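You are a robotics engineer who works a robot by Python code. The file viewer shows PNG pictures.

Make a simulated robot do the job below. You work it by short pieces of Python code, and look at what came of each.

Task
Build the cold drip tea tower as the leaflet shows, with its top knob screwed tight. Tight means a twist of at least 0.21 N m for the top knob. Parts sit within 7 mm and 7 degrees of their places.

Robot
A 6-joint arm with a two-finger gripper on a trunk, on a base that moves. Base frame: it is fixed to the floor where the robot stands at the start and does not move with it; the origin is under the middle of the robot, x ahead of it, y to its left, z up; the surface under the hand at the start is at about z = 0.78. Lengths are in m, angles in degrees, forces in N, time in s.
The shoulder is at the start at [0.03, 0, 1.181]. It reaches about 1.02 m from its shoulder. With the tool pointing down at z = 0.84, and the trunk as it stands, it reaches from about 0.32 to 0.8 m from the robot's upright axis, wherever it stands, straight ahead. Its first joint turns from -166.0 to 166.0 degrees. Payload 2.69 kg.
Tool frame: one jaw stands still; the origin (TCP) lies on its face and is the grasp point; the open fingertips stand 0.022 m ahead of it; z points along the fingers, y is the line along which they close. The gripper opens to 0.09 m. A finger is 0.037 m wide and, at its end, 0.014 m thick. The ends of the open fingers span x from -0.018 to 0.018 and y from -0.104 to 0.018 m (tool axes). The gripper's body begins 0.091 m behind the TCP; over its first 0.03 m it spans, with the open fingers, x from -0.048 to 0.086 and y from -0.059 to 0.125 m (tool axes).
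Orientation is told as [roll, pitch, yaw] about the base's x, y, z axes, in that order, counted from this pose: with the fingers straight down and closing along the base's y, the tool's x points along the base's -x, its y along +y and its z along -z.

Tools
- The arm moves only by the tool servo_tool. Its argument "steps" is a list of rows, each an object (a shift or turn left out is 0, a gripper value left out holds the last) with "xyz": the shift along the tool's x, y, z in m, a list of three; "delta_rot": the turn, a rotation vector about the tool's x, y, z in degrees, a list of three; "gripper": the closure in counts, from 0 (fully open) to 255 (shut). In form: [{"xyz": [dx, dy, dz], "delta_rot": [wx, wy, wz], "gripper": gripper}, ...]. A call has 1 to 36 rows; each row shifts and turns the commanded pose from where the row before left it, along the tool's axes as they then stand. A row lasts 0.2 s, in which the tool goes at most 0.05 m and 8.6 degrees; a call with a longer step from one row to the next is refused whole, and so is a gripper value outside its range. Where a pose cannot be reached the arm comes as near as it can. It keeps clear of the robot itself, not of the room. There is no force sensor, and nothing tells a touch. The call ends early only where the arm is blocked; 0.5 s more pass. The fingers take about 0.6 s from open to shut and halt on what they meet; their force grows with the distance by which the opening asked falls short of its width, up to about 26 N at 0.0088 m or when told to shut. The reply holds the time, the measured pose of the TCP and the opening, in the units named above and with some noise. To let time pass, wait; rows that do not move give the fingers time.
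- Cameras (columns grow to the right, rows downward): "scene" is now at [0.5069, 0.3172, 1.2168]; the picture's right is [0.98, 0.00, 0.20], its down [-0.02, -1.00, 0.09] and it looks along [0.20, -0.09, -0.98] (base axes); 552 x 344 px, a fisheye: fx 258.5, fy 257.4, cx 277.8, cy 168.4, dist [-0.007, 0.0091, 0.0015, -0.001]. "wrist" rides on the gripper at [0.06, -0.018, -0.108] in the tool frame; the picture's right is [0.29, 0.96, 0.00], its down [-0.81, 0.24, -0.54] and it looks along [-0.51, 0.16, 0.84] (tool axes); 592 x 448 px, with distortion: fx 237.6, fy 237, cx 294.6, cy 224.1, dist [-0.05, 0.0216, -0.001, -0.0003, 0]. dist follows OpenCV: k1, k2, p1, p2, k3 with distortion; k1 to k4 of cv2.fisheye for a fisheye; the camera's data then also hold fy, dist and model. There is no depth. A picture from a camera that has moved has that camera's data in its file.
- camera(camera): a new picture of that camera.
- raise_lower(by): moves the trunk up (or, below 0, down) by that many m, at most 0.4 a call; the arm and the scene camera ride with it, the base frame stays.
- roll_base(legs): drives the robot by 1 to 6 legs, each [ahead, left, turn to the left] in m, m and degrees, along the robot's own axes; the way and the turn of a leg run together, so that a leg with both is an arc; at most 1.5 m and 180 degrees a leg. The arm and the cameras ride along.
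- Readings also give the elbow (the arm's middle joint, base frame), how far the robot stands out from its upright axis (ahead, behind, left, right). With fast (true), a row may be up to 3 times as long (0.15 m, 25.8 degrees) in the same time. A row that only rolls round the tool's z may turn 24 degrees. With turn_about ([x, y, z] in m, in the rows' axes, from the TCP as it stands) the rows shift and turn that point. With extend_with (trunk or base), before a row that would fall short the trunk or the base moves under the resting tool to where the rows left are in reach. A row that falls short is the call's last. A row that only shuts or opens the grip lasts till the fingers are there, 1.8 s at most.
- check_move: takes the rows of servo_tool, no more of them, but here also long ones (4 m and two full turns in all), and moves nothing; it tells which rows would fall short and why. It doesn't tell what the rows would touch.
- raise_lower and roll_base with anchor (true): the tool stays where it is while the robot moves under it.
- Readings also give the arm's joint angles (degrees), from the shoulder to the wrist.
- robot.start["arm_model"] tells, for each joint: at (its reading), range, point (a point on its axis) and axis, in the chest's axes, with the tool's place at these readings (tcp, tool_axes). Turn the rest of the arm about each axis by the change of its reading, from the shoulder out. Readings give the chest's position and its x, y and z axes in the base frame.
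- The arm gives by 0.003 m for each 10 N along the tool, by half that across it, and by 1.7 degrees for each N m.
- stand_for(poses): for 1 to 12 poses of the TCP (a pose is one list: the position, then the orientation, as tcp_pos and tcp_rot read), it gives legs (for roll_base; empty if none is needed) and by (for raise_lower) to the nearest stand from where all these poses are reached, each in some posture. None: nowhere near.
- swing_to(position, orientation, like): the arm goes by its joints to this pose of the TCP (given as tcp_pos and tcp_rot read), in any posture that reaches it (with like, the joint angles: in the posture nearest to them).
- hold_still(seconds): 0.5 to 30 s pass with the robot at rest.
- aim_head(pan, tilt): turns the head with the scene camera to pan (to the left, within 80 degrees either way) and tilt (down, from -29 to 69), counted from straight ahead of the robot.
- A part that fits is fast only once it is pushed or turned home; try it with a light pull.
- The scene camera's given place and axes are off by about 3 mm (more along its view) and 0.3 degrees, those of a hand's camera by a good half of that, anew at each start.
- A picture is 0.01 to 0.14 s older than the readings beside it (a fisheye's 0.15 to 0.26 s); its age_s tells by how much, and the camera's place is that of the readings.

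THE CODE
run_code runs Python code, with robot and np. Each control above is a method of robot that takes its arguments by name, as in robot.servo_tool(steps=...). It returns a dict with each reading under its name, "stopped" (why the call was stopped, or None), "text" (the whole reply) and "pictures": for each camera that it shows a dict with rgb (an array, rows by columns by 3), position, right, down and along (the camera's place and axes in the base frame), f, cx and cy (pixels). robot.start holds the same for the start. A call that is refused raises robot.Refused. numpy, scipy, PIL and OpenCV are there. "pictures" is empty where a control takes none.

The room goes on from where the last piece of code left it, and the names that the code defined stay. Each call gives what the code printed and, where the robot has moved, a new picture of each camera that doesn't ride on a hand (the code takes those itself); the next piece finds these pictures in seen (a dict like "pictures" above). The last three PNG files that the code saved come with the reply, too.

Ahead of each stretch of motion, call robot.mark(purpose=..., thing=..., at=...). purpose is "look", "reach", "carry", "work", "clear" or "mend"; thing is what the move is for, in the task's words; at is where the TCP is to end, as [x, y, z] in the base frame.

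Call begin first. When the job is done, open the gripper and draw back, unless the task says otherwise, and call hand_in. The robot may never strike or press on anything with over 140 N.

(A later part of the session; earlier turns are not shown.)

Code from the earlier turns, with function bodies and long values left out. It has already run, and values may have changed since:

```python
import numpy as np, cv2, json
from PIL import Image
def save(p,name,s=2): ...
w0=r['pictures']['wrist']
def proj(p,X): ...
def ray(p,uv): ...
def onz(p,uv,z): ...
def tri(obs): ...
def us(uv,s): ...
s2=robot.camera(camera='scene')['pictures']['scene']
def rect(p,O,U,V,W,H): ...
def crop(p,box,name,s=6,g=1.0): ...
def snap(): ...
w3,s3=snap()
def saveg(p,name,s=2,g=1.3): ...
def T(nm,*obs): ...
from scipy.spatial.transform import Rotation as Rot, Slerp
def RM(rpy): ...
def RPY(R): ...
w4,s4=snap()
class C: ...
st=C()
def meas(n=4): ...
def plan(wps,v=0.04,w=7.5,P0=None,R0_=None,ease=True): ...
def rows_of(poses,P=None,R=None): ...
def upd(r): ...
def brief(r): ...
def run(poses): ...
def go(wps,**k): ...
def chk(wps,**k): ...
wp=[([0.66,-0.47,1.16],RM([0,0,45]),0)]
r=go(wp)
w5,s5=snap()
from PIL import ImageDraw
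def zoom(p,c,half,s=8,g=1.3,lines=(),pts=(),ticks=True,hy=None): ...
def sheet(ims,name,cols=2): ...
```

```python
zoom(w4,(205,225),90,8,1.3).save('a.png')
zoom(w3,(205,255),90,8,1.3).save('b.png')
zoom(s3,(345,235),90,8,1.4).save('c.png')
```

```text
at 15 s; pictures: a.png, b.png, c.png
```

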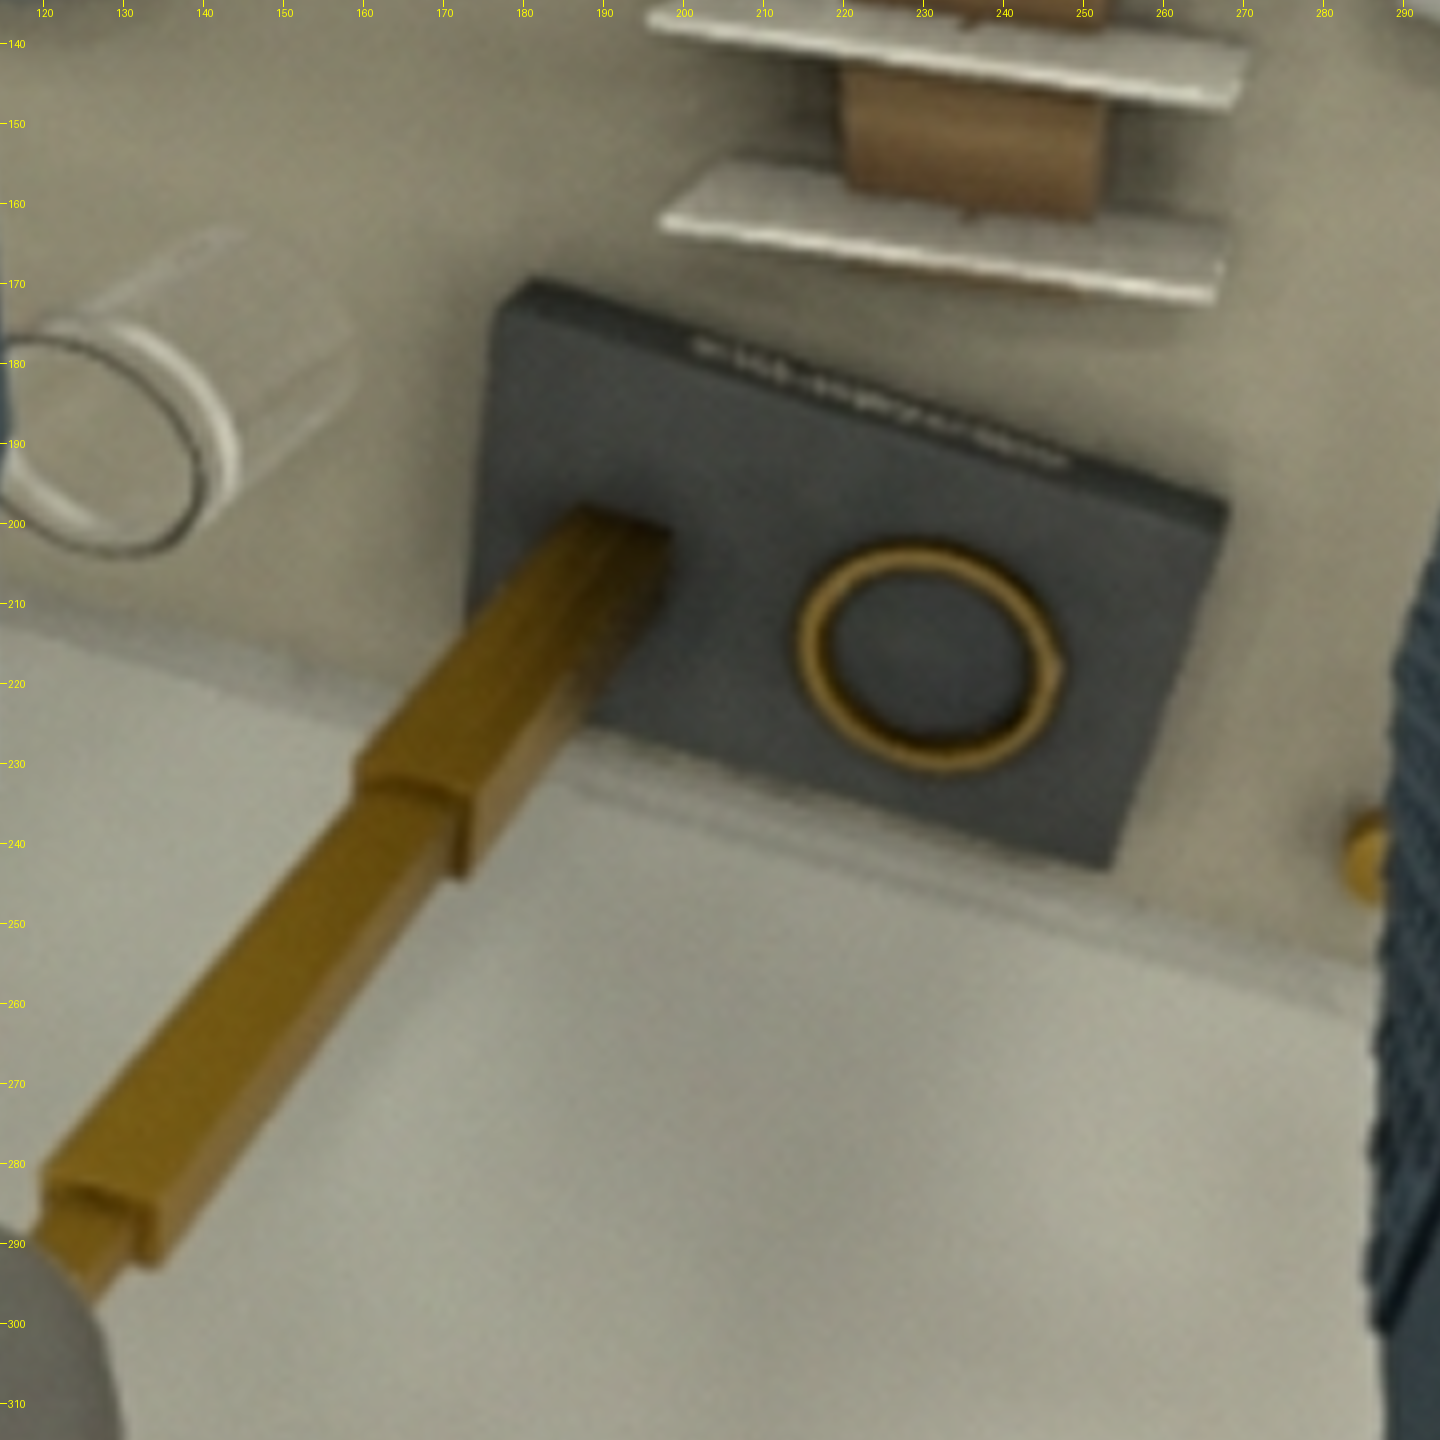

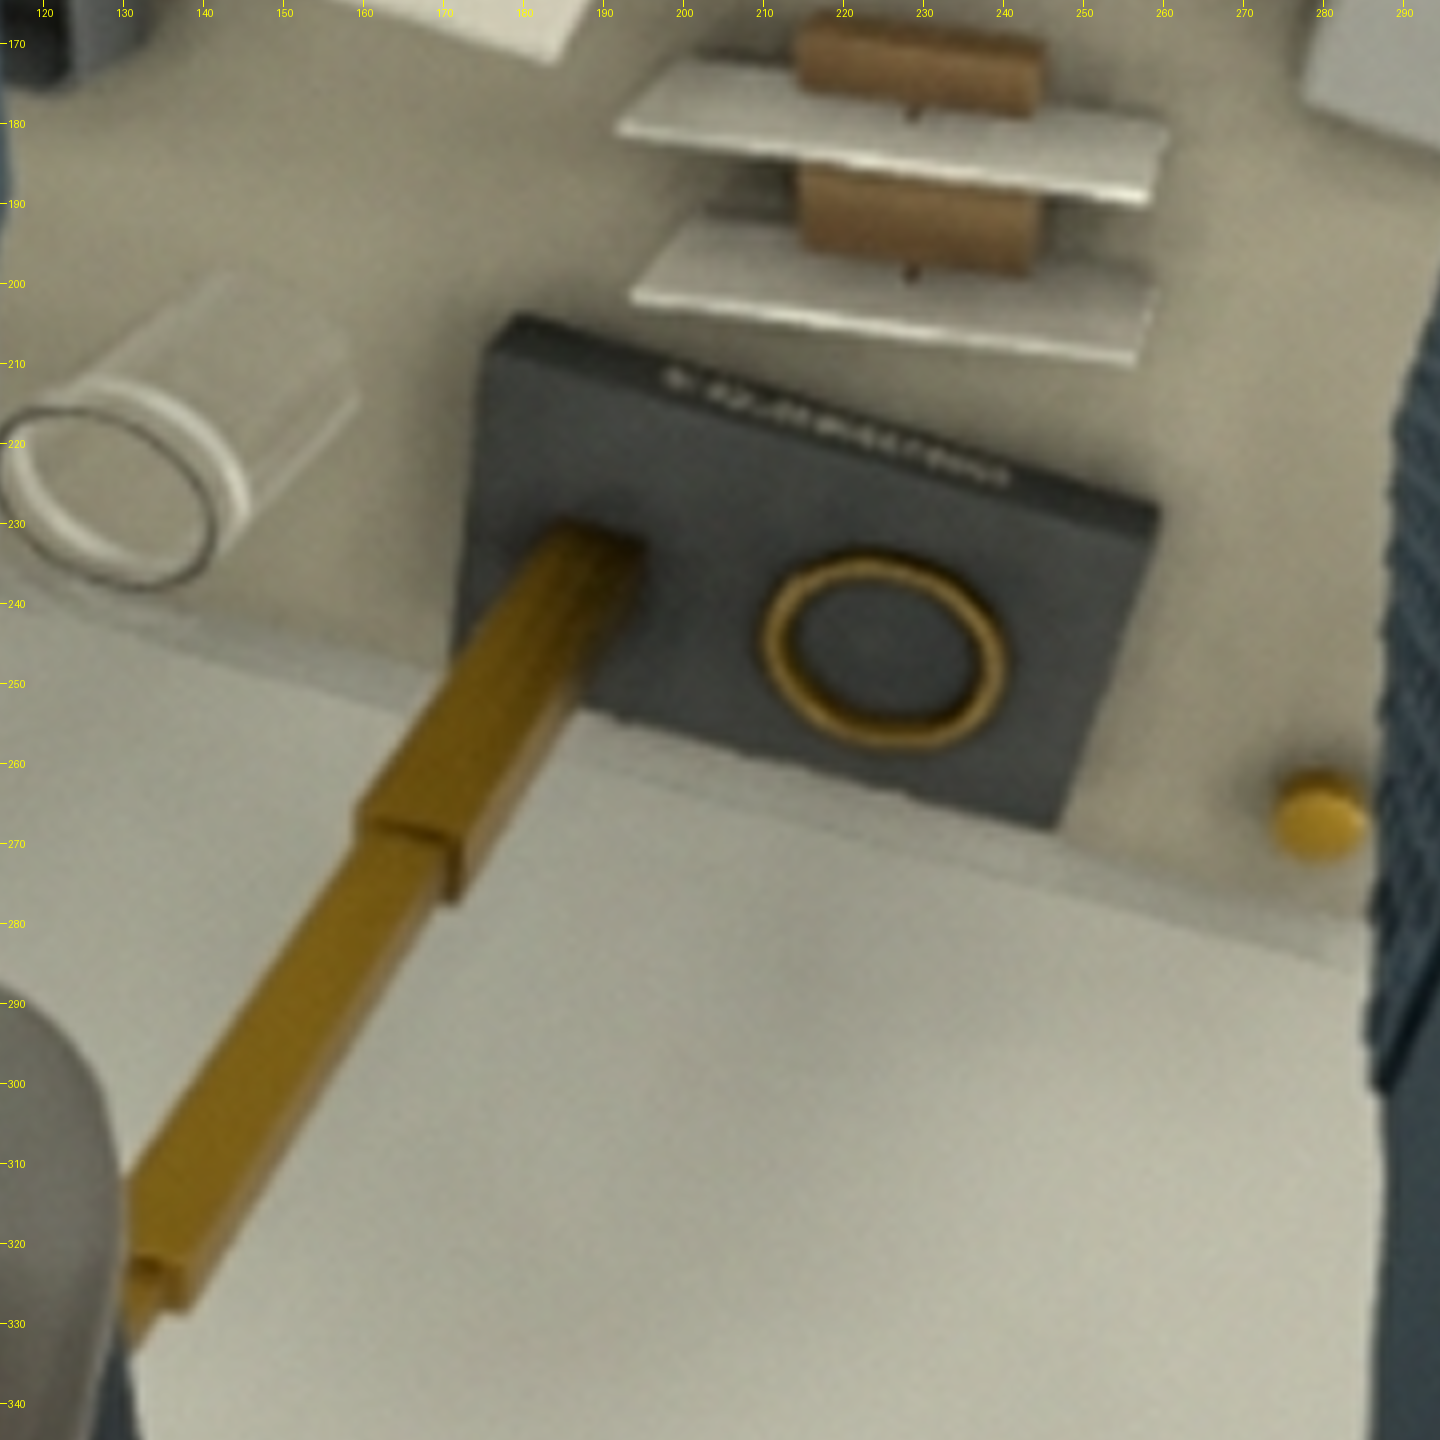

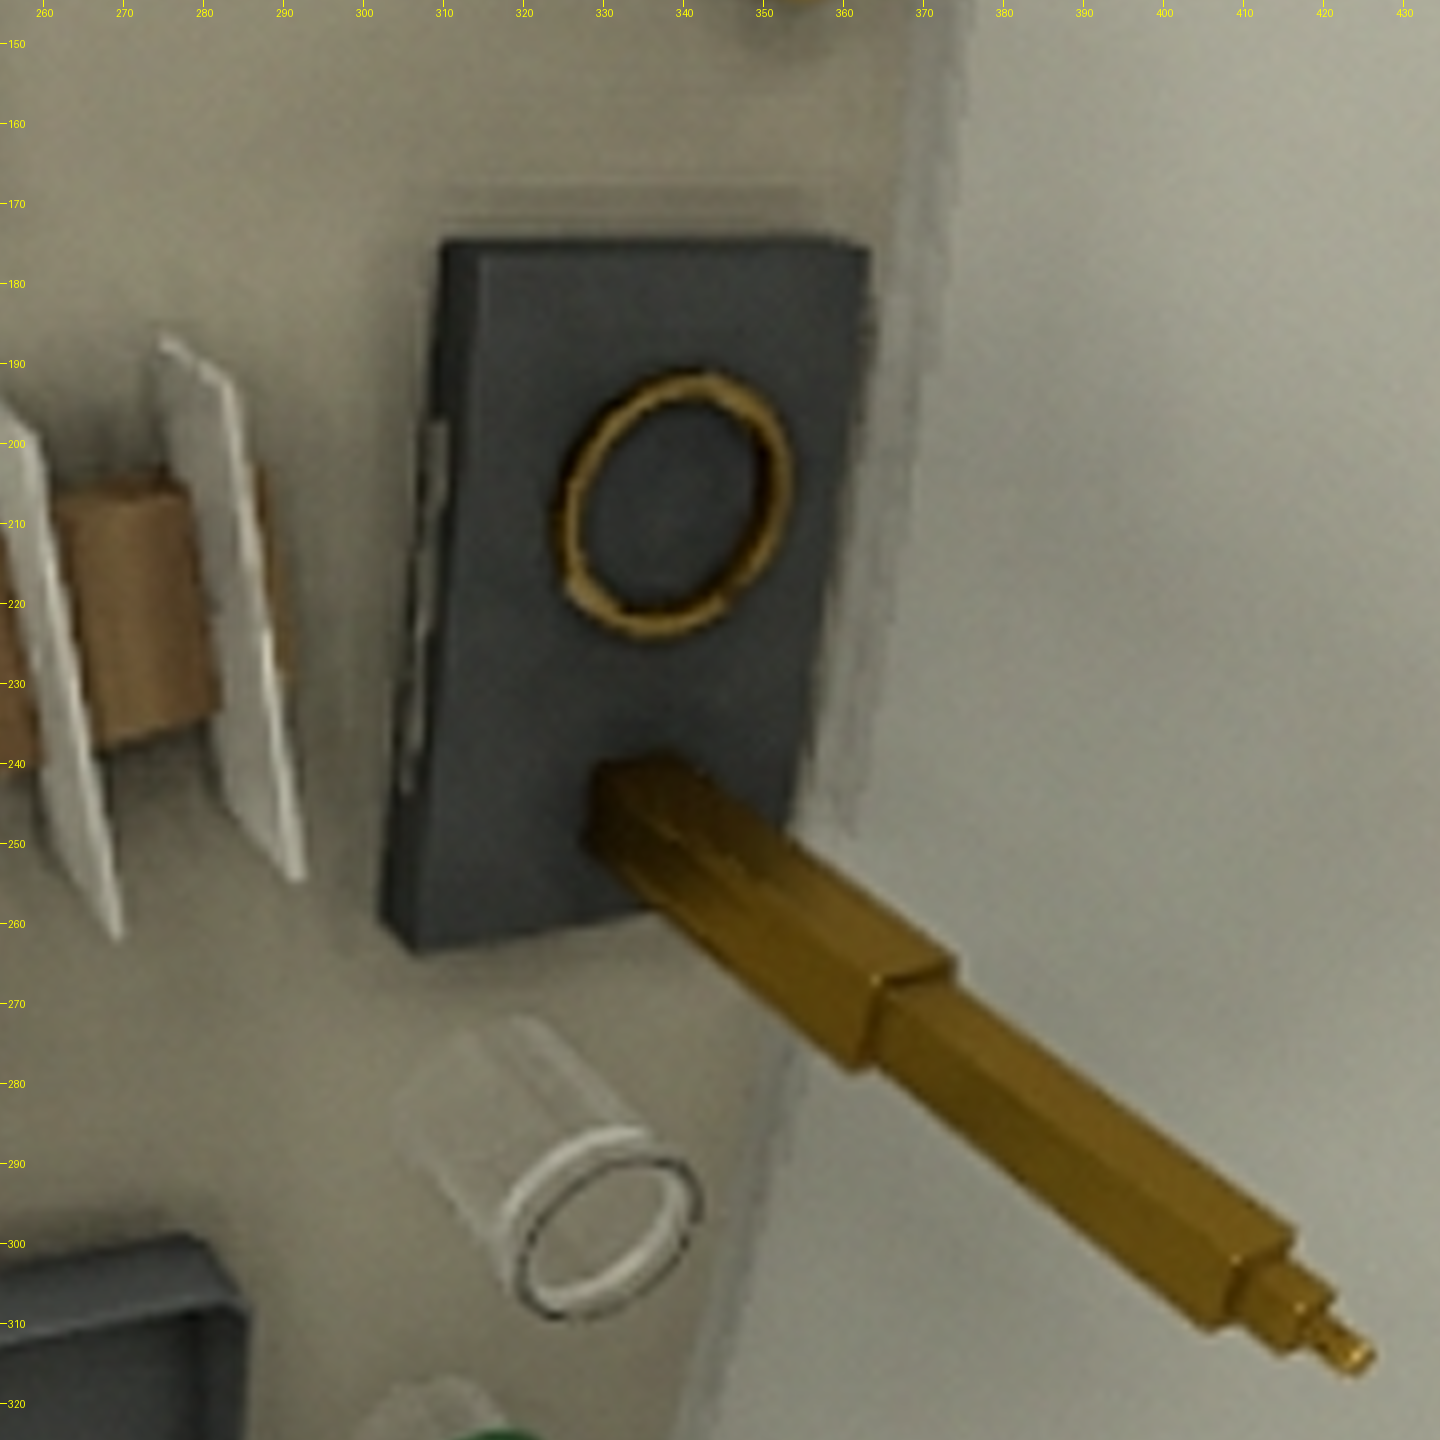

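```python
from scipy.optimize import least_squares
def zp(c,half,s,hy=None):
    hy=hy or half
    x0=int(round(c[0]))-half;y0=int(round(c[1]))-hy
    return lambda X,Y:(x0+(X+.5)/s-.5,y0+(Y+.5)/s-.5)
def adj(p,e,d=None):
    """apply mount error e (camera frame: 3 shift, 3 rot) and pose error d (base frame)"""
    A=np.stack([p['right'],p['down'],p['along']],1); U,_,Vt=np.linalg.svd(A); A=U@Vt
    pos=p['position']+A@e[:3]; A=A@Rot.from_rotvec(e[3:6]).as_matrix()
    if d is not None:
        pos=pos+d[:3]; A=Rot.from_rotvec(d[3:]).as_matrix()@A
    q=dict(p); q['position']=pos; q['right'],q['down'],q['along']=A[:,0],A[:,1],A[:,2]; return q
TW=dict(x=0.79,y=-0.345,yaw=-0.06,zt=0.775,zb=0.795,u0=-0.04,u1=0.14,hw=0.06,d=0.08,zr=0.80,a1=0.011,a2=0.009,a3=0.005,z1=0.92,z2=1.04,z3=1.055,z4=1.068)
def tw(t,n,u,z):
    c,s=np.cos(t['yaw']),np.sin(t['yaw']); return np.array([t['x']+c*n-s*u,t['y']+s*n+c*u,z])
def tpoint(t,k):
    if k=='ring': return tw(t,0,t['d'],t['zr'])
    if k=='tip': return tw(t,0,0,t['z4'])
    sx=1 if k[-2]=='+' else -1; sy=1 if k[-1]=='+' else -1; b=k[:-2]
    if b in('bt','bb'): return tw(t,sx*t['hw'],t['u1'] if sy>0 else t['u0'],t['zb'] if b=='bt' else t['zt'])
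    if b=='f': return tw(t,sx*t['a1'],sy*t['a1'],t['zb'])
    a=t['a'+b[1]]; return tw(t,sx*a,sy*a,t['z'+b[1]])
V={'s3':s3,'s4':s4,'s5':s5,'w3':w3,'w4':w4,'w5':w5,'s2':s2,'w0':w0}
OBS=[]
def add(v,f,d,sig=0.4):
    for k,xy in d.items(): OBS.append((v,k,np.array(f(*xy)),sig))
add('s5',zp((300,180),80,9),{'bt++':(1103,441),'bt+-':(520,1043),'bt-+':(800,36),'bb-+':(757,42),'bb--':(122,648),'ring':(777,448),'f-+':(487,648),'f--':(398,735),'p1-+':(742,785),'p1--':(632,900),'p1+-':(725,1005),'p2-+':(1155,1058),'p2--':(1068,1163),'p2+-':(1127,1265),'p3-+':(1228,1145),'p3--':(1165,1222),'p3+-':(1210,1280),'tip':(1287,1255),'Knob':(1240,140)})
add('w5',zp((255,215),90,8),{'bt+-':(546,562),'bb--':(940,358),'bt++':(865,1050),'f--':(820,548),'p1+-':(668,835),'p1--':(768,795),'p1-+':(826,880),'p2+-':(585,1213),'p2--':(678,1180),'p2-+':(735,1245),'p3+-':(598,1285),'p3-+':(692,1305),'tip':(628,1358),'Car':(620,270),'ring':(940,847)})
add('s4',zp((320,255),90,8),{'bb-+':(313,103),'bt++':(803,118),'bb++':(760,97),'bt--':(305,856),'bb--':(280,815),'ring':(580,392),'p1++':(842,900),'p1-+':(740,915),'p1--':(717,1015),'p2++':(1162,1240),'p2-+':(1078,1272),'p2--':(1055,1344),'p3++':(1197,1315),'p3--':(1130,1377),'tip':(1203,1386),'Car':(519,1159)})
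add('w4',zp((205,225),90,8),{'bb--':(533,275),'bt--':(495,310),'bb-+':(1231,503),'bt++':(1110,872),'ring':(928,660),'p1--':(353,768),'p1-+':(473,800),'p1++':(467,882),'p2--':(42,1178),'p2-+':(155,1205),'p2++':(160,1272)})
add('w3',zp((205,255),90,8),{'bb--':(518,312),'bt--':(484,348),'bb-+':(1162,507),'bt++':(1056,833),'ring':(884,654),'p1--':(355,812),'p1-+':(463,838),'p1++':(458,907),'p2-+':(185,1262),'p2++':(188,1314),'Car':(108,498),'Knob':(1320,828)})
add('s3',zp((345,235),90,8),{'bb-+':(442,238),'bt-+':(482,256),'bt++':(871,250),'bt--':(415,956),'bb--':(378,915),'ring':(679,506),'p1++':(959,960),'p1-+':(877,980),'p1--':(855,1077),'p2++':(1297,1232),'p2-+':(1237,1260),'p2--':(1210,1333),'p3++':(1336,1297),'p3--':(1282,1355),'tip':(1357,1357),'Car':(611,1238)})
f3=lambda X,Y:us((X,Y),3); f2=lambda X,Y:us((X,Y),2)
add('s5',f3,{'Car':(688,678),'Lf':(622,208),'Cup':(519,834)},0.6)
add('s3',f3,{'Lf':(668,685),'S1':(393,446),'S2':(568,446),'Knob':(1065,412)},0.6)
add('s4',f3,{'Lf':(533,695),'S1':(251,457),'S2':(413,455),'Knob':(960,413)},0.6)
add('w3',f2,{'Lf':(473,289),'S1':(686,184),'S2':(640,296)},0.7)
add('w4',f2,{'Lf':(488,197),'S1':(731,60),'S2':(675,197)},0.7)
add('w5',f2,{'Lf':(745,348),'Cup':(394,150)},0.7)
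add('s2',f3,{'ring':(1091,479),'tip':(1150,768),'Knob':(1166,348),'Car':(1035,625)},0.7)
def BA(OBS,TW,sp=0.0005,sr=0.0015):
    free=sorted({k for v,k,uv,s in OBS if k[0].isupper()}); views=sorted({v for v,k,uv,s in OBS}); keys=list(TW)
    X0=[tri([(V[v],uv) for v,k,uv,s in OBS if k==f])[0] for f in free]
    x0=np.r_[[TW[k] for k in keys],np.zeros(12),np.ravel(X0),np.zeros(6*len(views))]
    def unpack(x):
        t=dict(zip(keys,x)); i=len(keys); E={'s':x[i:i+6],'w':x[i+6:i+12]}; i+=12
        F=dict(zip(free,x[i:i+3*len(free)].reshape(-1,3))); i+=3*len(free)
        D=dict(zip(views,x[i:].reshape(-1,6))); return t,E,F,D
    def res(x):
        t,E,F,D=unpack(x); Cs={v:adj(V[v],E[v[0]],D[v]) for v in views}; r=[]
        for v in views:
            o=[(k,uv,s) for vv,k,uv,s in OBS if vv==v]
            X=[F[k] if k in F else tpoint(t,k) for k,uv,s in o]
            r.append(((proj(Cs[v],X)-np.array([a[1] for a in o]))/np.array([a[2] for a in o])[:,None]).ravel())
        r+=[E['s']/np.array([.002,.002,.004,.004,.004,.004]),E['w']/np.array([.0012,.0012,.002,.0025,.0025,.0025])]
        r+=[D[v]/np.array([sp]*3+[sr]*3) for v in views]
        return np.concatenate(r)
    S=least_squares(res,x0,loss='soft_l1',f_scale=2,x_scale=0.001)
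    cov=np.linalg.pinv(S.jac.T@S.jac); sd=np.sqrt(np.diag(cov))
    t,E,F,D=unpack(S.x); ts,Es,Fs,Ds=unpack(sd)
    print('rms',np.sqrt(np.mean(S.fun**2)))
    print({k:(round(float(t[k]),4),round(float(ts[k])*1000,1)) for k in t})
    for k in E: print(k,E[k]*1000,Es[k]*1000)
    for k in F: print(k,F[k],Fs[k]*1000)
    for k in D: print(k,np.round(D[k]*1000,1))
    return t,E,F,D
TW,E,F,D=BA(OBS,TW)
```

```text
rms 0.6793063907137732
{'x': (0.7957, 0.8), 'y': (-0.3519, 1.0), 'yaw': (-0.0633, 2.6), 'zt': (0.7823, 2.1), 'zb': (0.8044, 2.0), 'u0': (-0.0393, 0.4), 'u1': (0.1484, 0.6), 'hw': (0.0587, 0.3), 'd': (0.0843, 0.5), 'zr': (0.8118, 2.0), 'a1': (0.0122, 0.1), 'a2': (0.0088, 0.1), 'a3': (0.0054, 0.1), 'z1': (0.9289, 1.6), 'z2': (1.0405, 1.5), 'z3': (1.0558, 1.5), 'z4': (1.0679, 1.5)}
s [ 1.5117  2.9412 -4.5129 -5.7458  0.4886  0.8464] [1.1829 1.1149 1.7178 1.6736 1.6292 2.1362]
w [ 0.4562 -0.6021  1.2873  0.3785 -0.3141 -1.2395] [0.9246 1.0676 1.8116 1.7493 1.5553 1.8487]
Car [ 0.7709 -0.4586  0.8565] [1.0678 1.3449 2.0179]
Cup [ 0.7595 -0.5974  0.85  ] [1.918  2.1758 4.6448]
Knob [ 0.8442 -0.1267  0.7955] [1.3618 1.0966 2.2214]
Lf [ 0.5704 -0.2869  0.782 ] [1.353  1.194  2.4847]
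S1 [ 0.4275 -0.1285  0.8158] [1.8031 1.2658 3.4904]
S2 [ 0.5222 -0.1344  0.8184] [1.4753 1.1704 3.4719]
s2 [ 0.   0.   0.1 -0.6 -0.4  0.1]
s3 [ 0.1 -0.   0.  -0.1  0.  -0.4]
s4 [ 0.1  0.   0.  -0.   0.   0.6]
s5 [-0.  -0.1 -0.  -0.2  0.2 -0.2]
w3 [-0.1  0.2  0.1  0.   0.6  1. ]
w4 [-0.  -0.2 -0.3  0.  -0.4 -0.9]
w5 [ 0.   0.1  0.  -0.1 -0.4  0.2]
at 15 s; pictures: none, as the robot has not moved
```

```python
def cal(p): return adj(p,E['s' if p['model']=='fisheye' else 'w'])
def circ(c,r,n=48,R=None):
    a=np.linspace(0,2*np.pi,n+1); X=np.stack([r*np.cos(a),r*np.sin(a),0*a],1)
    if R is not None: X=X@R.T
    return X+np.array(c)
from scipy.ndimage import map_coordinates
def feat(p,mode):
    im=p['rgb'].astype(np.float32)
    if mode in('dark','bright','edge','in+','in-'): return im.mean(2)
    if mode=='yellow': return (im[...,0]+im[...,1])/2-im[...,2]
    if mode=='green': return im[...,1]-(im[...,0]+im[...,2])/2
def ridge_pts(p,X,mode,rng=2.5):
    """search across the projected curve X for a dark/bright line or an edge"""
    q=proj(p,X); t=np.gradient(q,axis=0); t/=np.linalg.norm(t,axis=1)[:,None]+1e-9; n=np.stack([t[:,1],-t[:,0]],1)
    s=np.arange(-rng-1.5,rng+1.51,0.1); f=feat(p,mode) if not mode.startswith('c') else None
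    out=[];W=[]
    H,Wd=p['rgb'].shape[:2]
    for a,b,tt in zip(q,n,t):
        if not(3<a[0]<Wd-4 and 3<a[1]<H-4): out.append(a);W.append(0);continue
        def samp(ff): return np.mean([map_coordinates(ff,[(a[1]+o*tt[1]+s*b[1]),(a[0]+o*tt[0]+s*b[0])],order=1,mode='nearest') for o in(-.7,0,.7)],0)
        if mode=='cedge':
            v=np.array([samp(p['rgb'][...,c].astype(np.float32)) for c in range(3)]); sc=np.linalg.norm(v[:,22:-8]-v[:,8:-22],axis=0)
        else:
            v=samp(f)
            if mode=='edge': sc=np.abs(v[22:-8]-v[8:-22])
            else:
                sc=v[15:-15]-(v[:-30]+v[30:])/2
                if mode=='dark': sc=-sc
        sc=np.convolve(np.pad(sc,3,mode='edge'),np.ones(7)/7,'valid')
        i=np.argmax(sc); ok=0<i<len(sc)-1
        out.append(a+b*s[15+i]); W.append(sc[i] if ok else 0)
    return np.array(out),n,np.array(W)
def fit_curves(model,x0,items,its=(3,2,1.5),thr=4,prior=None,verbose=True):
    """model(x)->dict name->points; items: (picture,name,mode[,mask fn])"""
    x=np.array(x0,float)
    for rng in its:
        M=model(x); data=[]
        for it in items:
            p,nm,mode=it[:3]; q,n,W=ridge_pts(p,M[nm],mode,rng); ok=W>thr
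            if len(it)>3: ok&=it[3](M[nm],q)
            data.append((p,nm,q,n,ok))
        def res(x):
            M=model(x); r=[(((proj(p,M[nm])-q)*n).sum(1))[ok] for p,nm,q,n,ok in data]
            if prior is not None: r.append(prior(x))
            return np.concatenate(r)
        S=least_squares(res,x,loss='cauchy',f_scale=0.5,x_scale=0.001); x=S.x
    if verbose: print('fit',x,'med|r|',np.round(np.median(np.abs(S.fun)),2),'n',[int(d[4].sum()) for d in data])
    return x,data
cs={k:cal(V[k]) for k in V}
cm=lambda x:{'c':circ(x[:3],x[3])}
car,_=fit_curves(cm,[*F['Car'],0.024],[(cs[k],'c','dark') for k in('s3','s4','s5','w3','w5')])
cup,_=fit_curves(cm,[*F['Cup'],0.024],[(cs[k],'c','dark') for k in('s5','w5')])
ring,_=fit_curves(cm,[*tpoint(TW,'ring'),0.028],[(cs[k],'c','yellow') for k in('s3','s4','s5','w3','w4','w5')])
ims=[]
for k in('s5','w5'):
    p=cs[k]
    ims.append(zoom(p,proj(p,car[:3])[0],32,8,'auto',[(circ(car[:3],car[3]),'red'),(circ([*car[:2],0.781],car[3]),'cyan')]))
    ims.append(zoom(p,proj(p,cup[:3])[0],32,8,'auto',[(circ(cup[:3],cup[3]),'red'),(circ([*cup[:2],0.781],cup[3]),'cyan')]))
    ims.append(zoom(p,proj(p,ring[:3])[0],32,8,'auto',[(circ(ring[:3],ring[3]),'red')]))
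sheet(ims,'a.png',3)
```

```text
fit [ 0.7703 -0.4584  0.8587  0.0265] med|r| 0.1 n [49, 49, 48, 49, 49]
fit [ 0.7589 -0.597   0.853   0.0237] med|r| 0.09 n [49, 49]
fit [ 0.8011 -0.2677  0.8117  0.0318] med|r| 0.1 n [49, 49, 49, 49, 49, 33]
at 15 s; pictures: a.png
```

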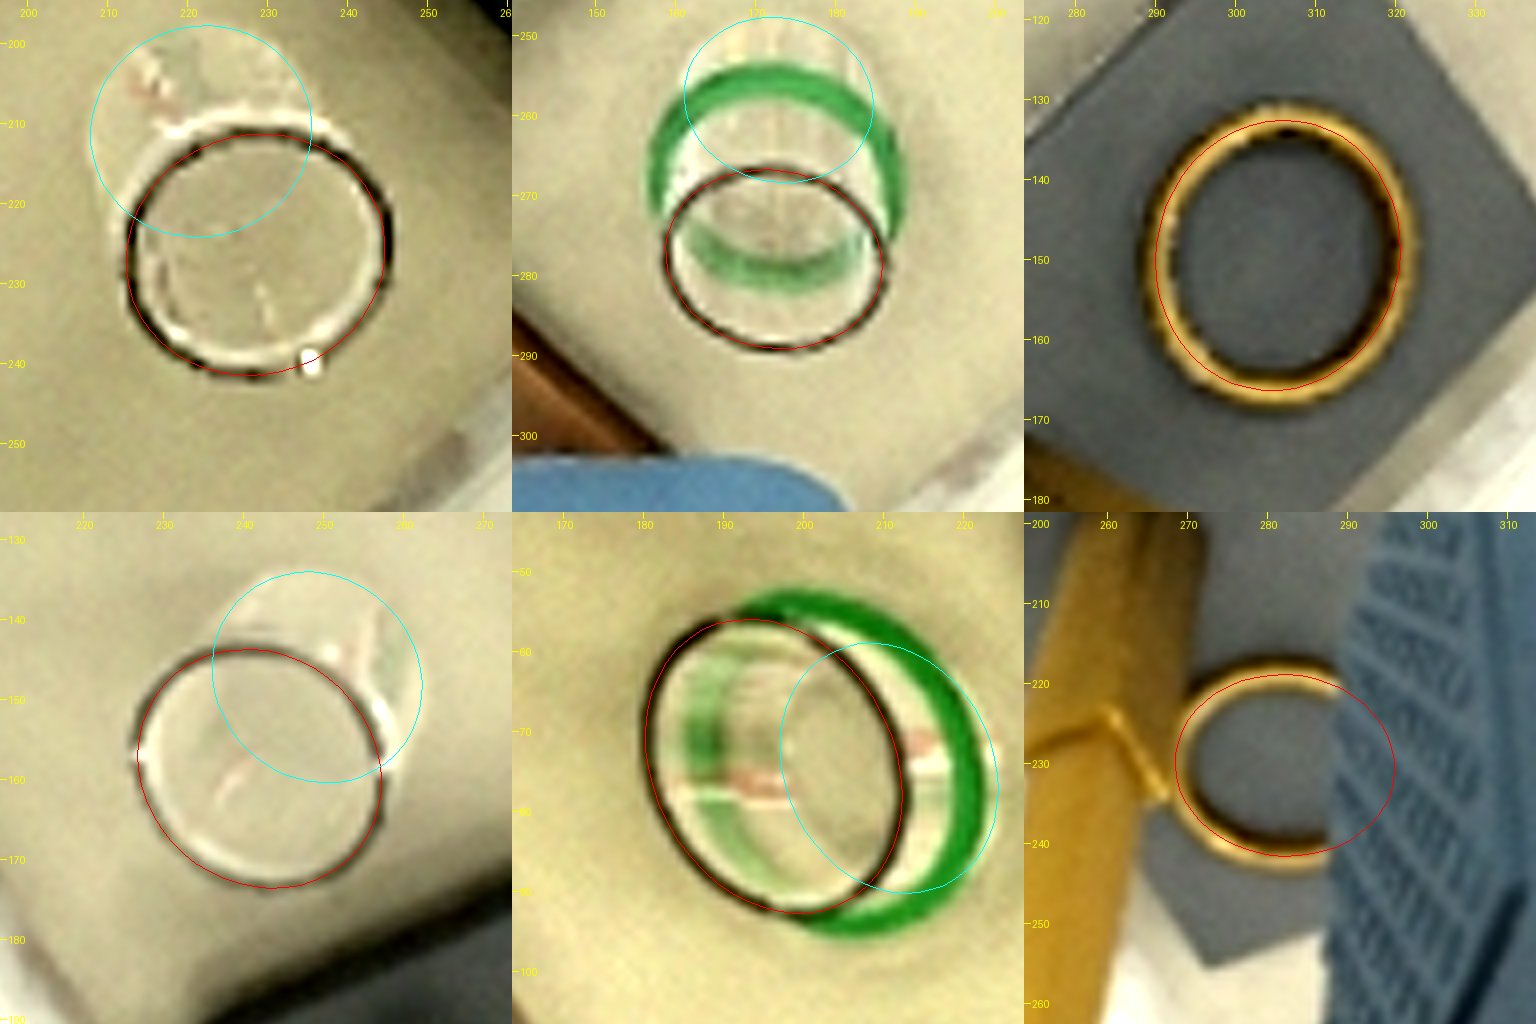

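```python
def in_tool(p,P,R):
    q=dict(p); q['position']=R.T@(p['position']-P)
    for k in('right','down','along'): q[k]=R.T@p[k]
    return q
wt=in_tool(cal(w5),st.mP,st.mR); print(wt['position'],wt['right'],wt['down'],wt['along'])
wn=in_tool(w5,st.mP,st.mR); print(wn['position'],wn['right'],wn['down'],wn['along'])
def onpl(p,uv,ax,val):
    d=ray(p,uv); return p['position']+d*(val-p['position'][ax])/d[ax]
for uv in[(304,175),(312,245),(287,301),(288.5,222)]: print(uv,onpl(wt,uv,1,0))
L=[(np.array([[0,0,0.]]),'red')]
for x in(-0.018,0.018): L.append((np.array([[x,0,z] for z in np.linspace(-0.03,0.022,10)]),'red'))
for x in(-0.018,0.018): L.append((np.array([[x,y,0] for y in np.linspace(-0.09,0,10)]),'cyan'))
zoom(wt,(210,230),210,3,1.6,L,hy=140).save('a.png')
zoom(wt,(75,220),75,5,2.0,hy=130).save('b.png')
```

```text
[ 0.0591 -0.0185 -0.1071] [ 0.2911  0.9567 -0.0032] [-0.8082  0.2441 -0.536 ] [-0.512   0.1585  0.8442]
[ 0.0591 -0.019  -0.1085] [ 0.2902  0.9569 -0.0041] [-0.8084  0.2429 -0.5362] [-0.5122  0.159   0.844 ]
(304, 175) [0.0169 0.     0.0141]
(312, 245) [ 0.0175  0.     -0.0482]
(287, 301) [-0.0109  0.     -0.0474]
(288.5, 222) [-0.0128  0.      0.0121]
at 15 s; pictures: a.png, b.png
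```

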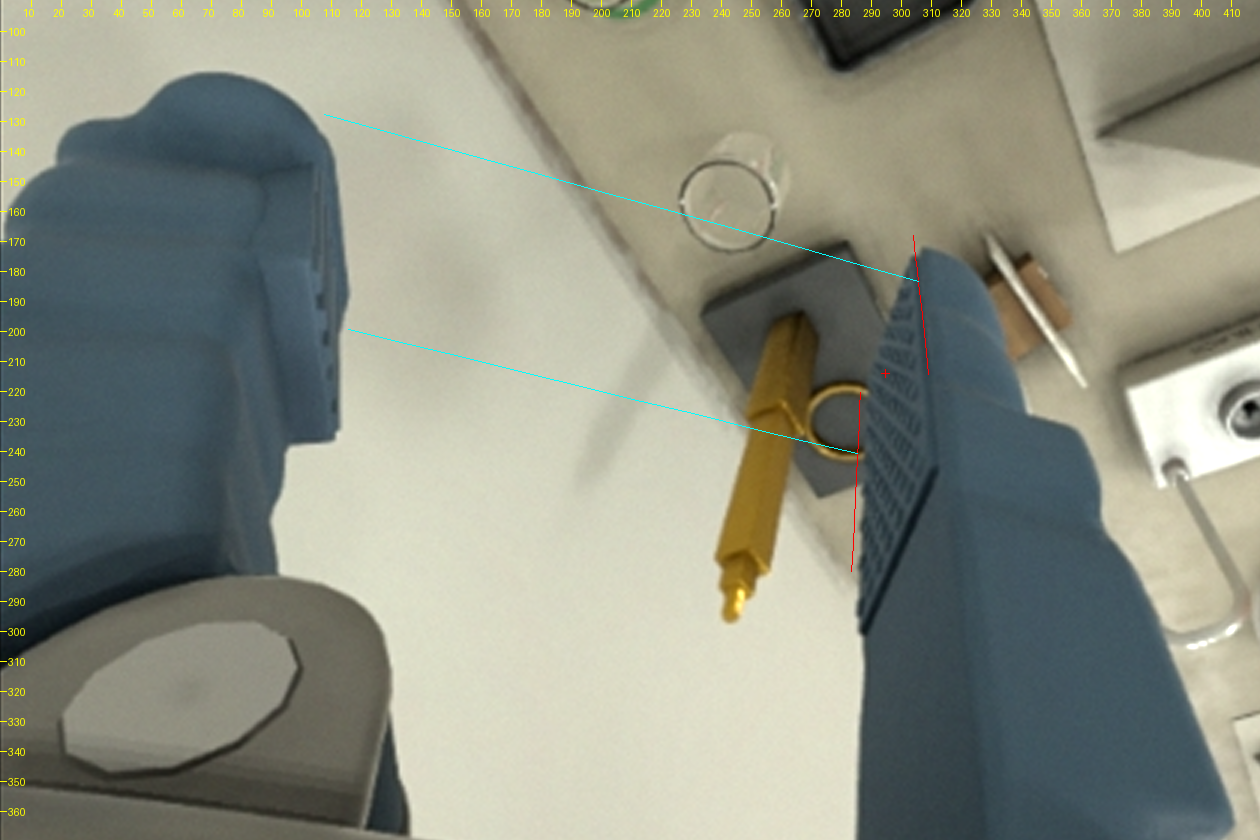

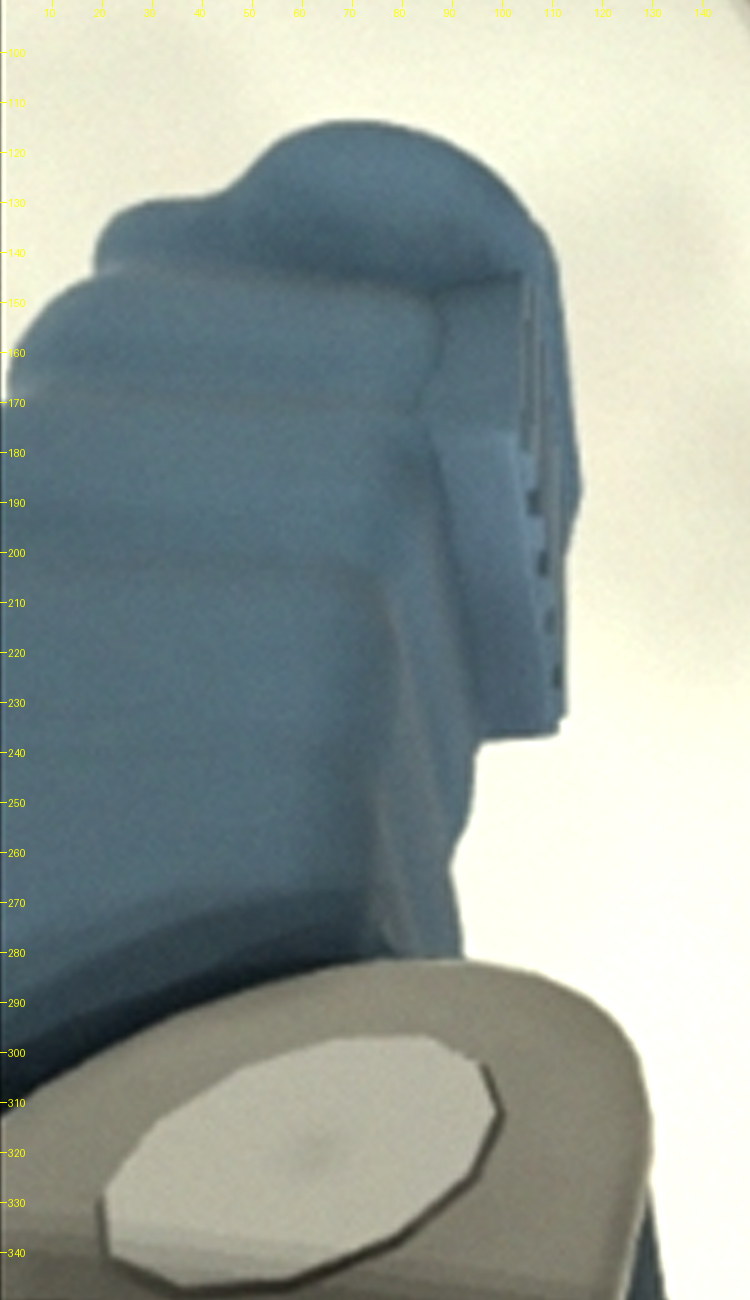

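```python
for x in(0.02,0.025,0.03): print('hinge',onpl(wt,(60,322),0,x))
for uv in[(104,144),(103,176),(87,148),(86,176),(70,114),(105,131),(47,128)]: print(uv,onpl(wt,uv,0,0.017))
for uv in[(111,236),(115,188)]: print(uv,onpl(wt,uv,0,-0.015))
def G(w): return int(round(np.clip((0.09-w)/0.09*255,0,255)))
Rc=RM([0,0,90])
robot.mark(purpose='reach',thing='carafe',at=[0.739,-0.4584,0.85])
wp=[([0.725,-0.462,1.06],RM([0,0,85]),G(0.078)),([0.739,-0.4584,0.93],Rc,G(0.078))]
chk(wp)
r=go(wp)
w6,s6=snap(); V['w6']=w6;V['s6']=s6
saveg(w6,'a.png',2);saveg(s6,'b.png',3)
```

```text
hinge [ 0.02   -0.0426 -0.0861]
hinge [ 0.025  -0.0395 -0.0888]
hinge [ 0.03   -0.0364 -0.0915]
(104, 144) [ 0.017 -0.082 -0.015]
(103, 176) [ 0.017  -0.0676 -0.0382]
(87, 148) [ 0.017  -0.0832 -0.0222]
(86, 176) [ 0.017  -0.0708 -0.0406]
(70, 114) [ 0.017  -0.1096  0.0062]
(105, 131) [ 0.017  -0.09   -0.0019]
(47, 128) [ 0.017  -0.1019 -0.0148]
(111, 236) [-0.015  -0.0738 -0.0297]
(115, 188) [-0.015  -0.0934  0.0056]
every row is in reach
t 17.1 tcp [0.7375, -0.4569, 0.9333] [-0.1, 0.0, 89.9] w 0.0781 J [5.1, 49.3, 0.0, 86.6, 0.2, 43.6, -95.4] out [0.751, 0.27, 0.27, 0.27] stopped None
   meas-cmd mm [-1.5  1.5  3.3] deg [-0.  -0.1 -0.1]
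at 17 s; pictures: scene, a.png, b.png
```

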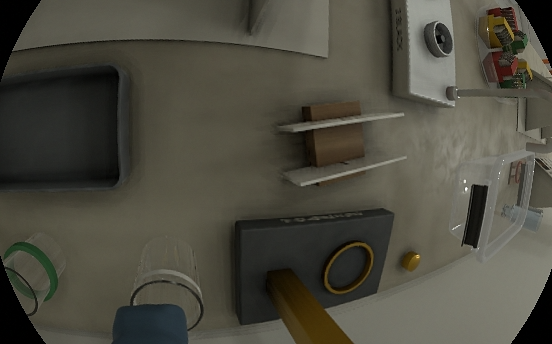

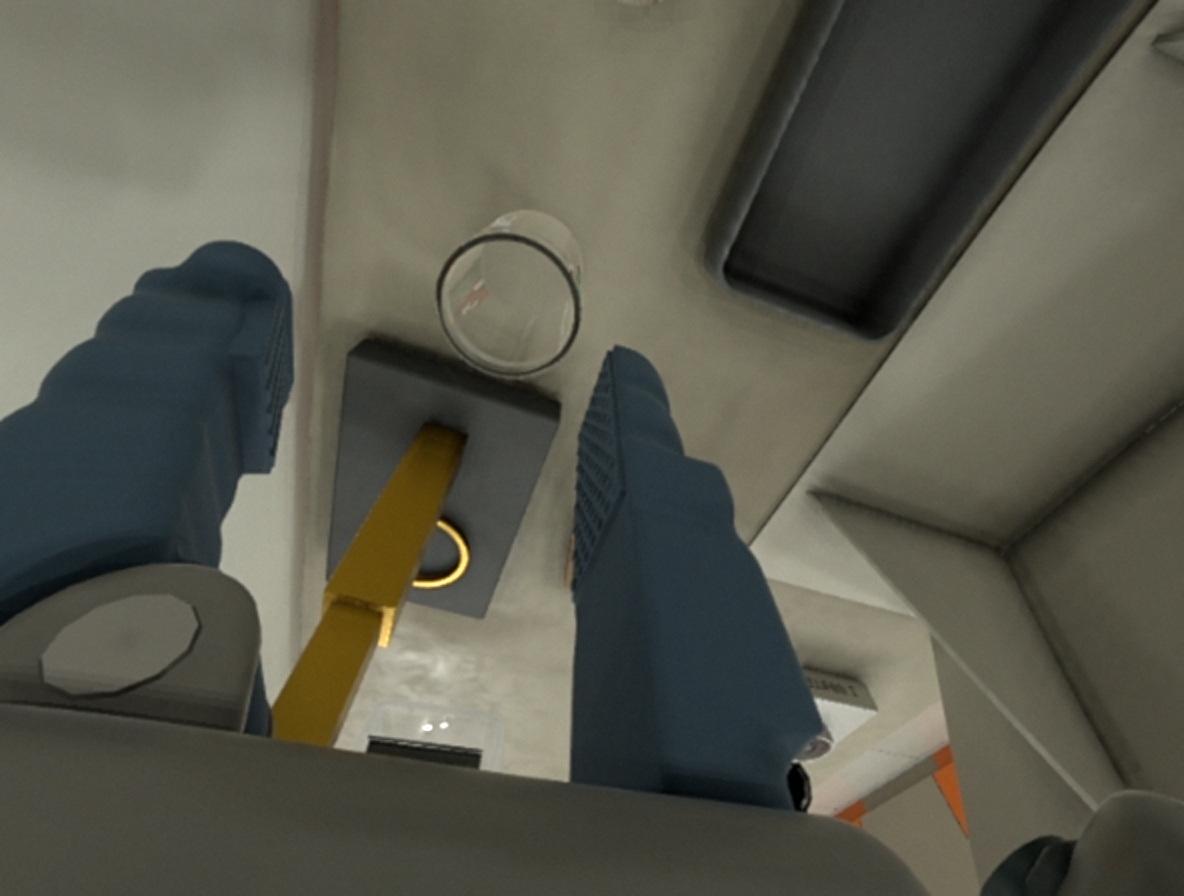

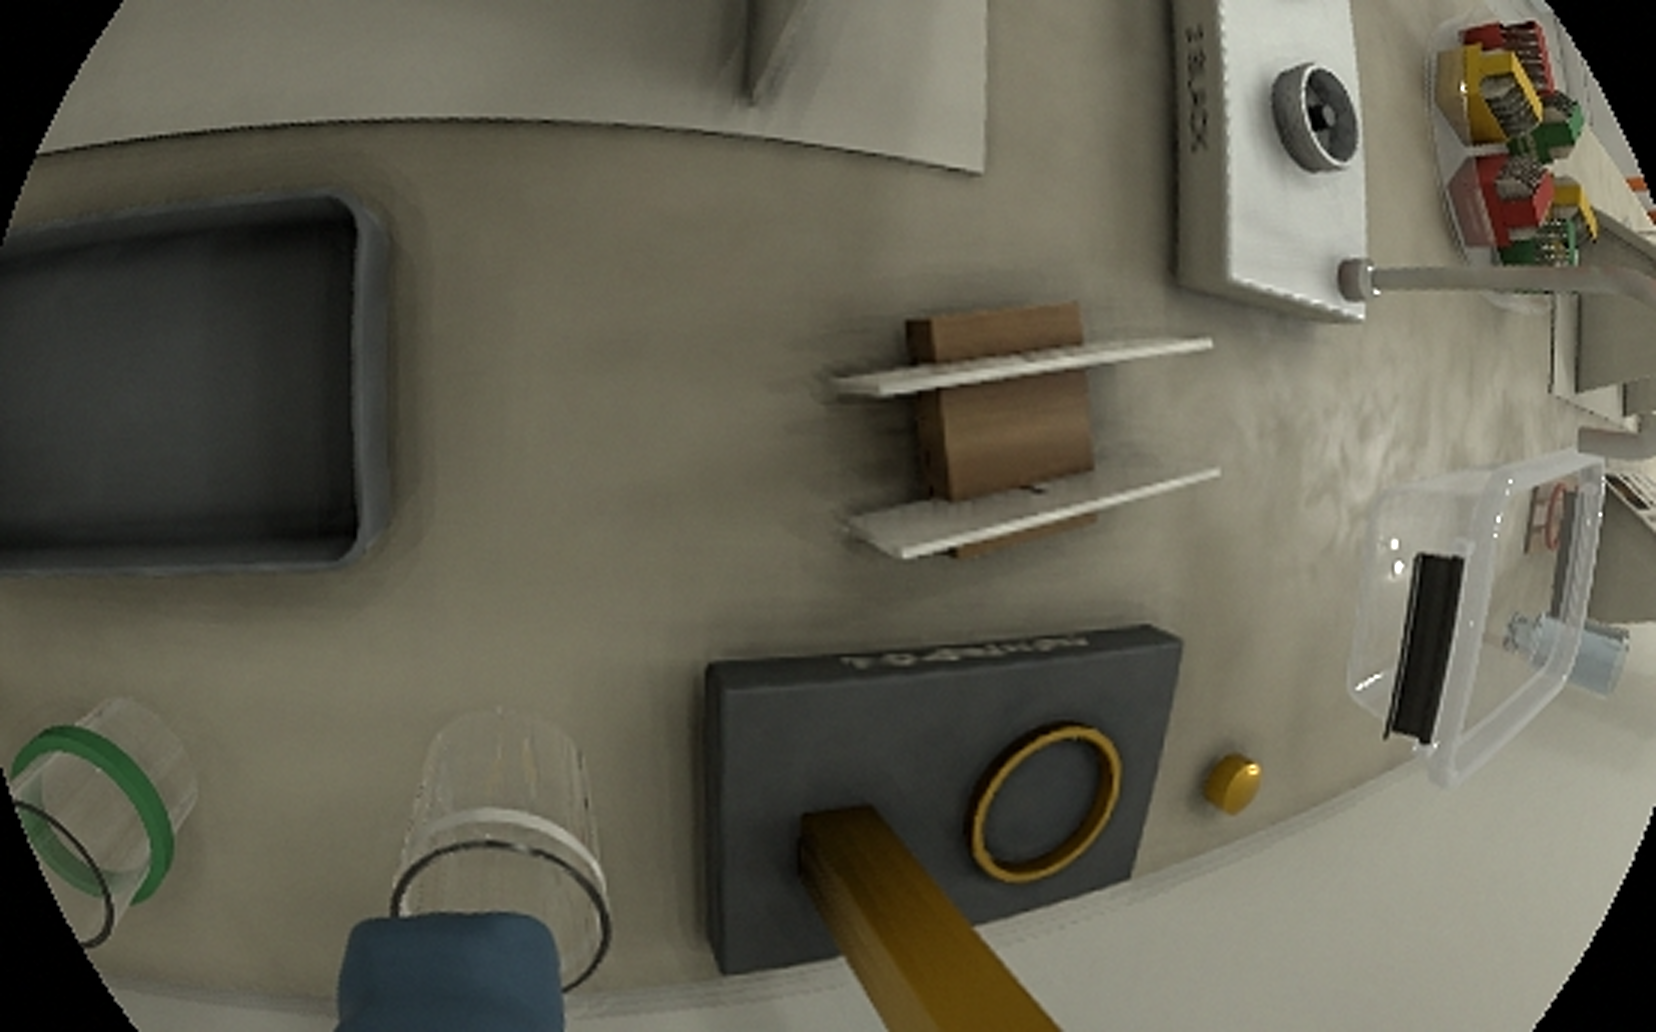

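```python
def camA(p):
    A=np.stack([p['right'],p['down'],p['along']],1); U,_,Vt=np.linalg.svd(A); return U@Vt
pairs=[(w0,[0.4878,0.2105,1.1435],[-0.1,0.1,0.0]),(w3,[0.4884,-0.1914,1.1427],[-0.2,0.2,-0.3]),(w4,[0.5726,-0.1926,1.1429],[-0.2,0.2,-0.3]),(w5,[0.6596,-0.4708,1.1617],[-0.1,0,44.8]),(w6,[0.7375,-0.4569,0.9333],[-0.1,0,89.9])]
for p,P,rpy in pairs:
    R=RM(rpy); print(R.T@(p['position']-np.array(P)),Rot.from_matrix(R.T@camA(p)).as_rotvec(degrees=True))
for i in range(3):
    p=robot.camera(camera='wrist')['pictures']['wrist']; print(p['position'],p['along'],p['age_s'])
print(w6['position'],w6['along'])
c6={'w6':cal(w6),'s6':cal(s6)}
x,_=fit_curves(cm,car,[(c6[k],'c','dark') for k in c6],its=(5,3,1.5))
x,_=fit_curves(cm,car,[(c6['w6'],'c','dark')],its=(5,3,1.5),prior=lambda x:np.array([(x[2]-car[2])*1e4]))
def tower_lines(t,col='red'):
    L=[]
    def sq(a,z): return np.array([tw(t,sx*a,sy*a,z) for sx,sy in[(1,1),(1,-1),(-1,-1),(-1,1),(1,1)]])
    def dense(X,n=8): return np.concatenate([np.linspace(X[i],X[i+1],n) for i in range(len(X)-1)])
    L.append(dense(np.array([tpoint(t,k) for k in['bt++','bt+-','bt--','bt-+','bt++']])))
    L+= [dense(sq(t['a1'],t['zb'])),dense(sq(t['a1'],t['z1'])),dense(sq(t['a2'],t['z2'])),dense(sq(t['a3'],t['z3'])),circ(tpoint(t,'ring'),0.0318)]
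    return [(l,col) for l in L]
zoom(c6['w6'],(230,220),120,5,1.5,tower_lines(TW)[:3]+tower_lines(TW)[5:]+[(circ(car[:3],car[3]),'red'),(circ([*car[:2],0.781],0.0275),'cyan')]).save('a.png')
zoom(c6['s6'],(265,270),145,5,1.5,tower_lines(TW)[:2]+tower_lines(TW)[5:]+[(circ(car[:3],car[3]),'red'),(circ([*car[:2],0.781],0.0275),'cyan')],hy=74).save('b.png')
```

```text
[ 0.0593 -0.0171 -0.109 ] [-27.9087 -20.6825  71.216 ]
[ 0.0592 -0.0182 -0.109 ] [-28.0018 -20.7535  71.1716]
[ 0.0602 -0.0173 -0.109 ] [-27.9928 -20.6679  71.1827]
[ 0.0591 -0.019  -0.1085] [-28.009  -20.471   71.1205]
[ 0.0613 -0.0186 -0.1083] [-27.8435 -20.7891  71.1795]
[ 0.7558 -0.5182  1.0416] [-0.1512  0.5148 -0.8438] 0.028
[ 0.7558 -0.5182  1.0416] [-0.1512  0.5148 -0.8438] 0.028
[ 0.7558 -0.5182  1.0416] [-0.1512  0.5148 -0.8438] 0.028
[ 0.7558 -0.5182  1.0416] [-0.1512  0.5148 -0.8438]
fit [ 0.7712 -0.4583  0.8569  0.0267] med|r| 0.17 n [49, 21]
fit [ 0.7711 -0.4589  0.8587  0.0265] med|r| 0.11 n [49]
at 17 s; pictures: a.png, b.png
```

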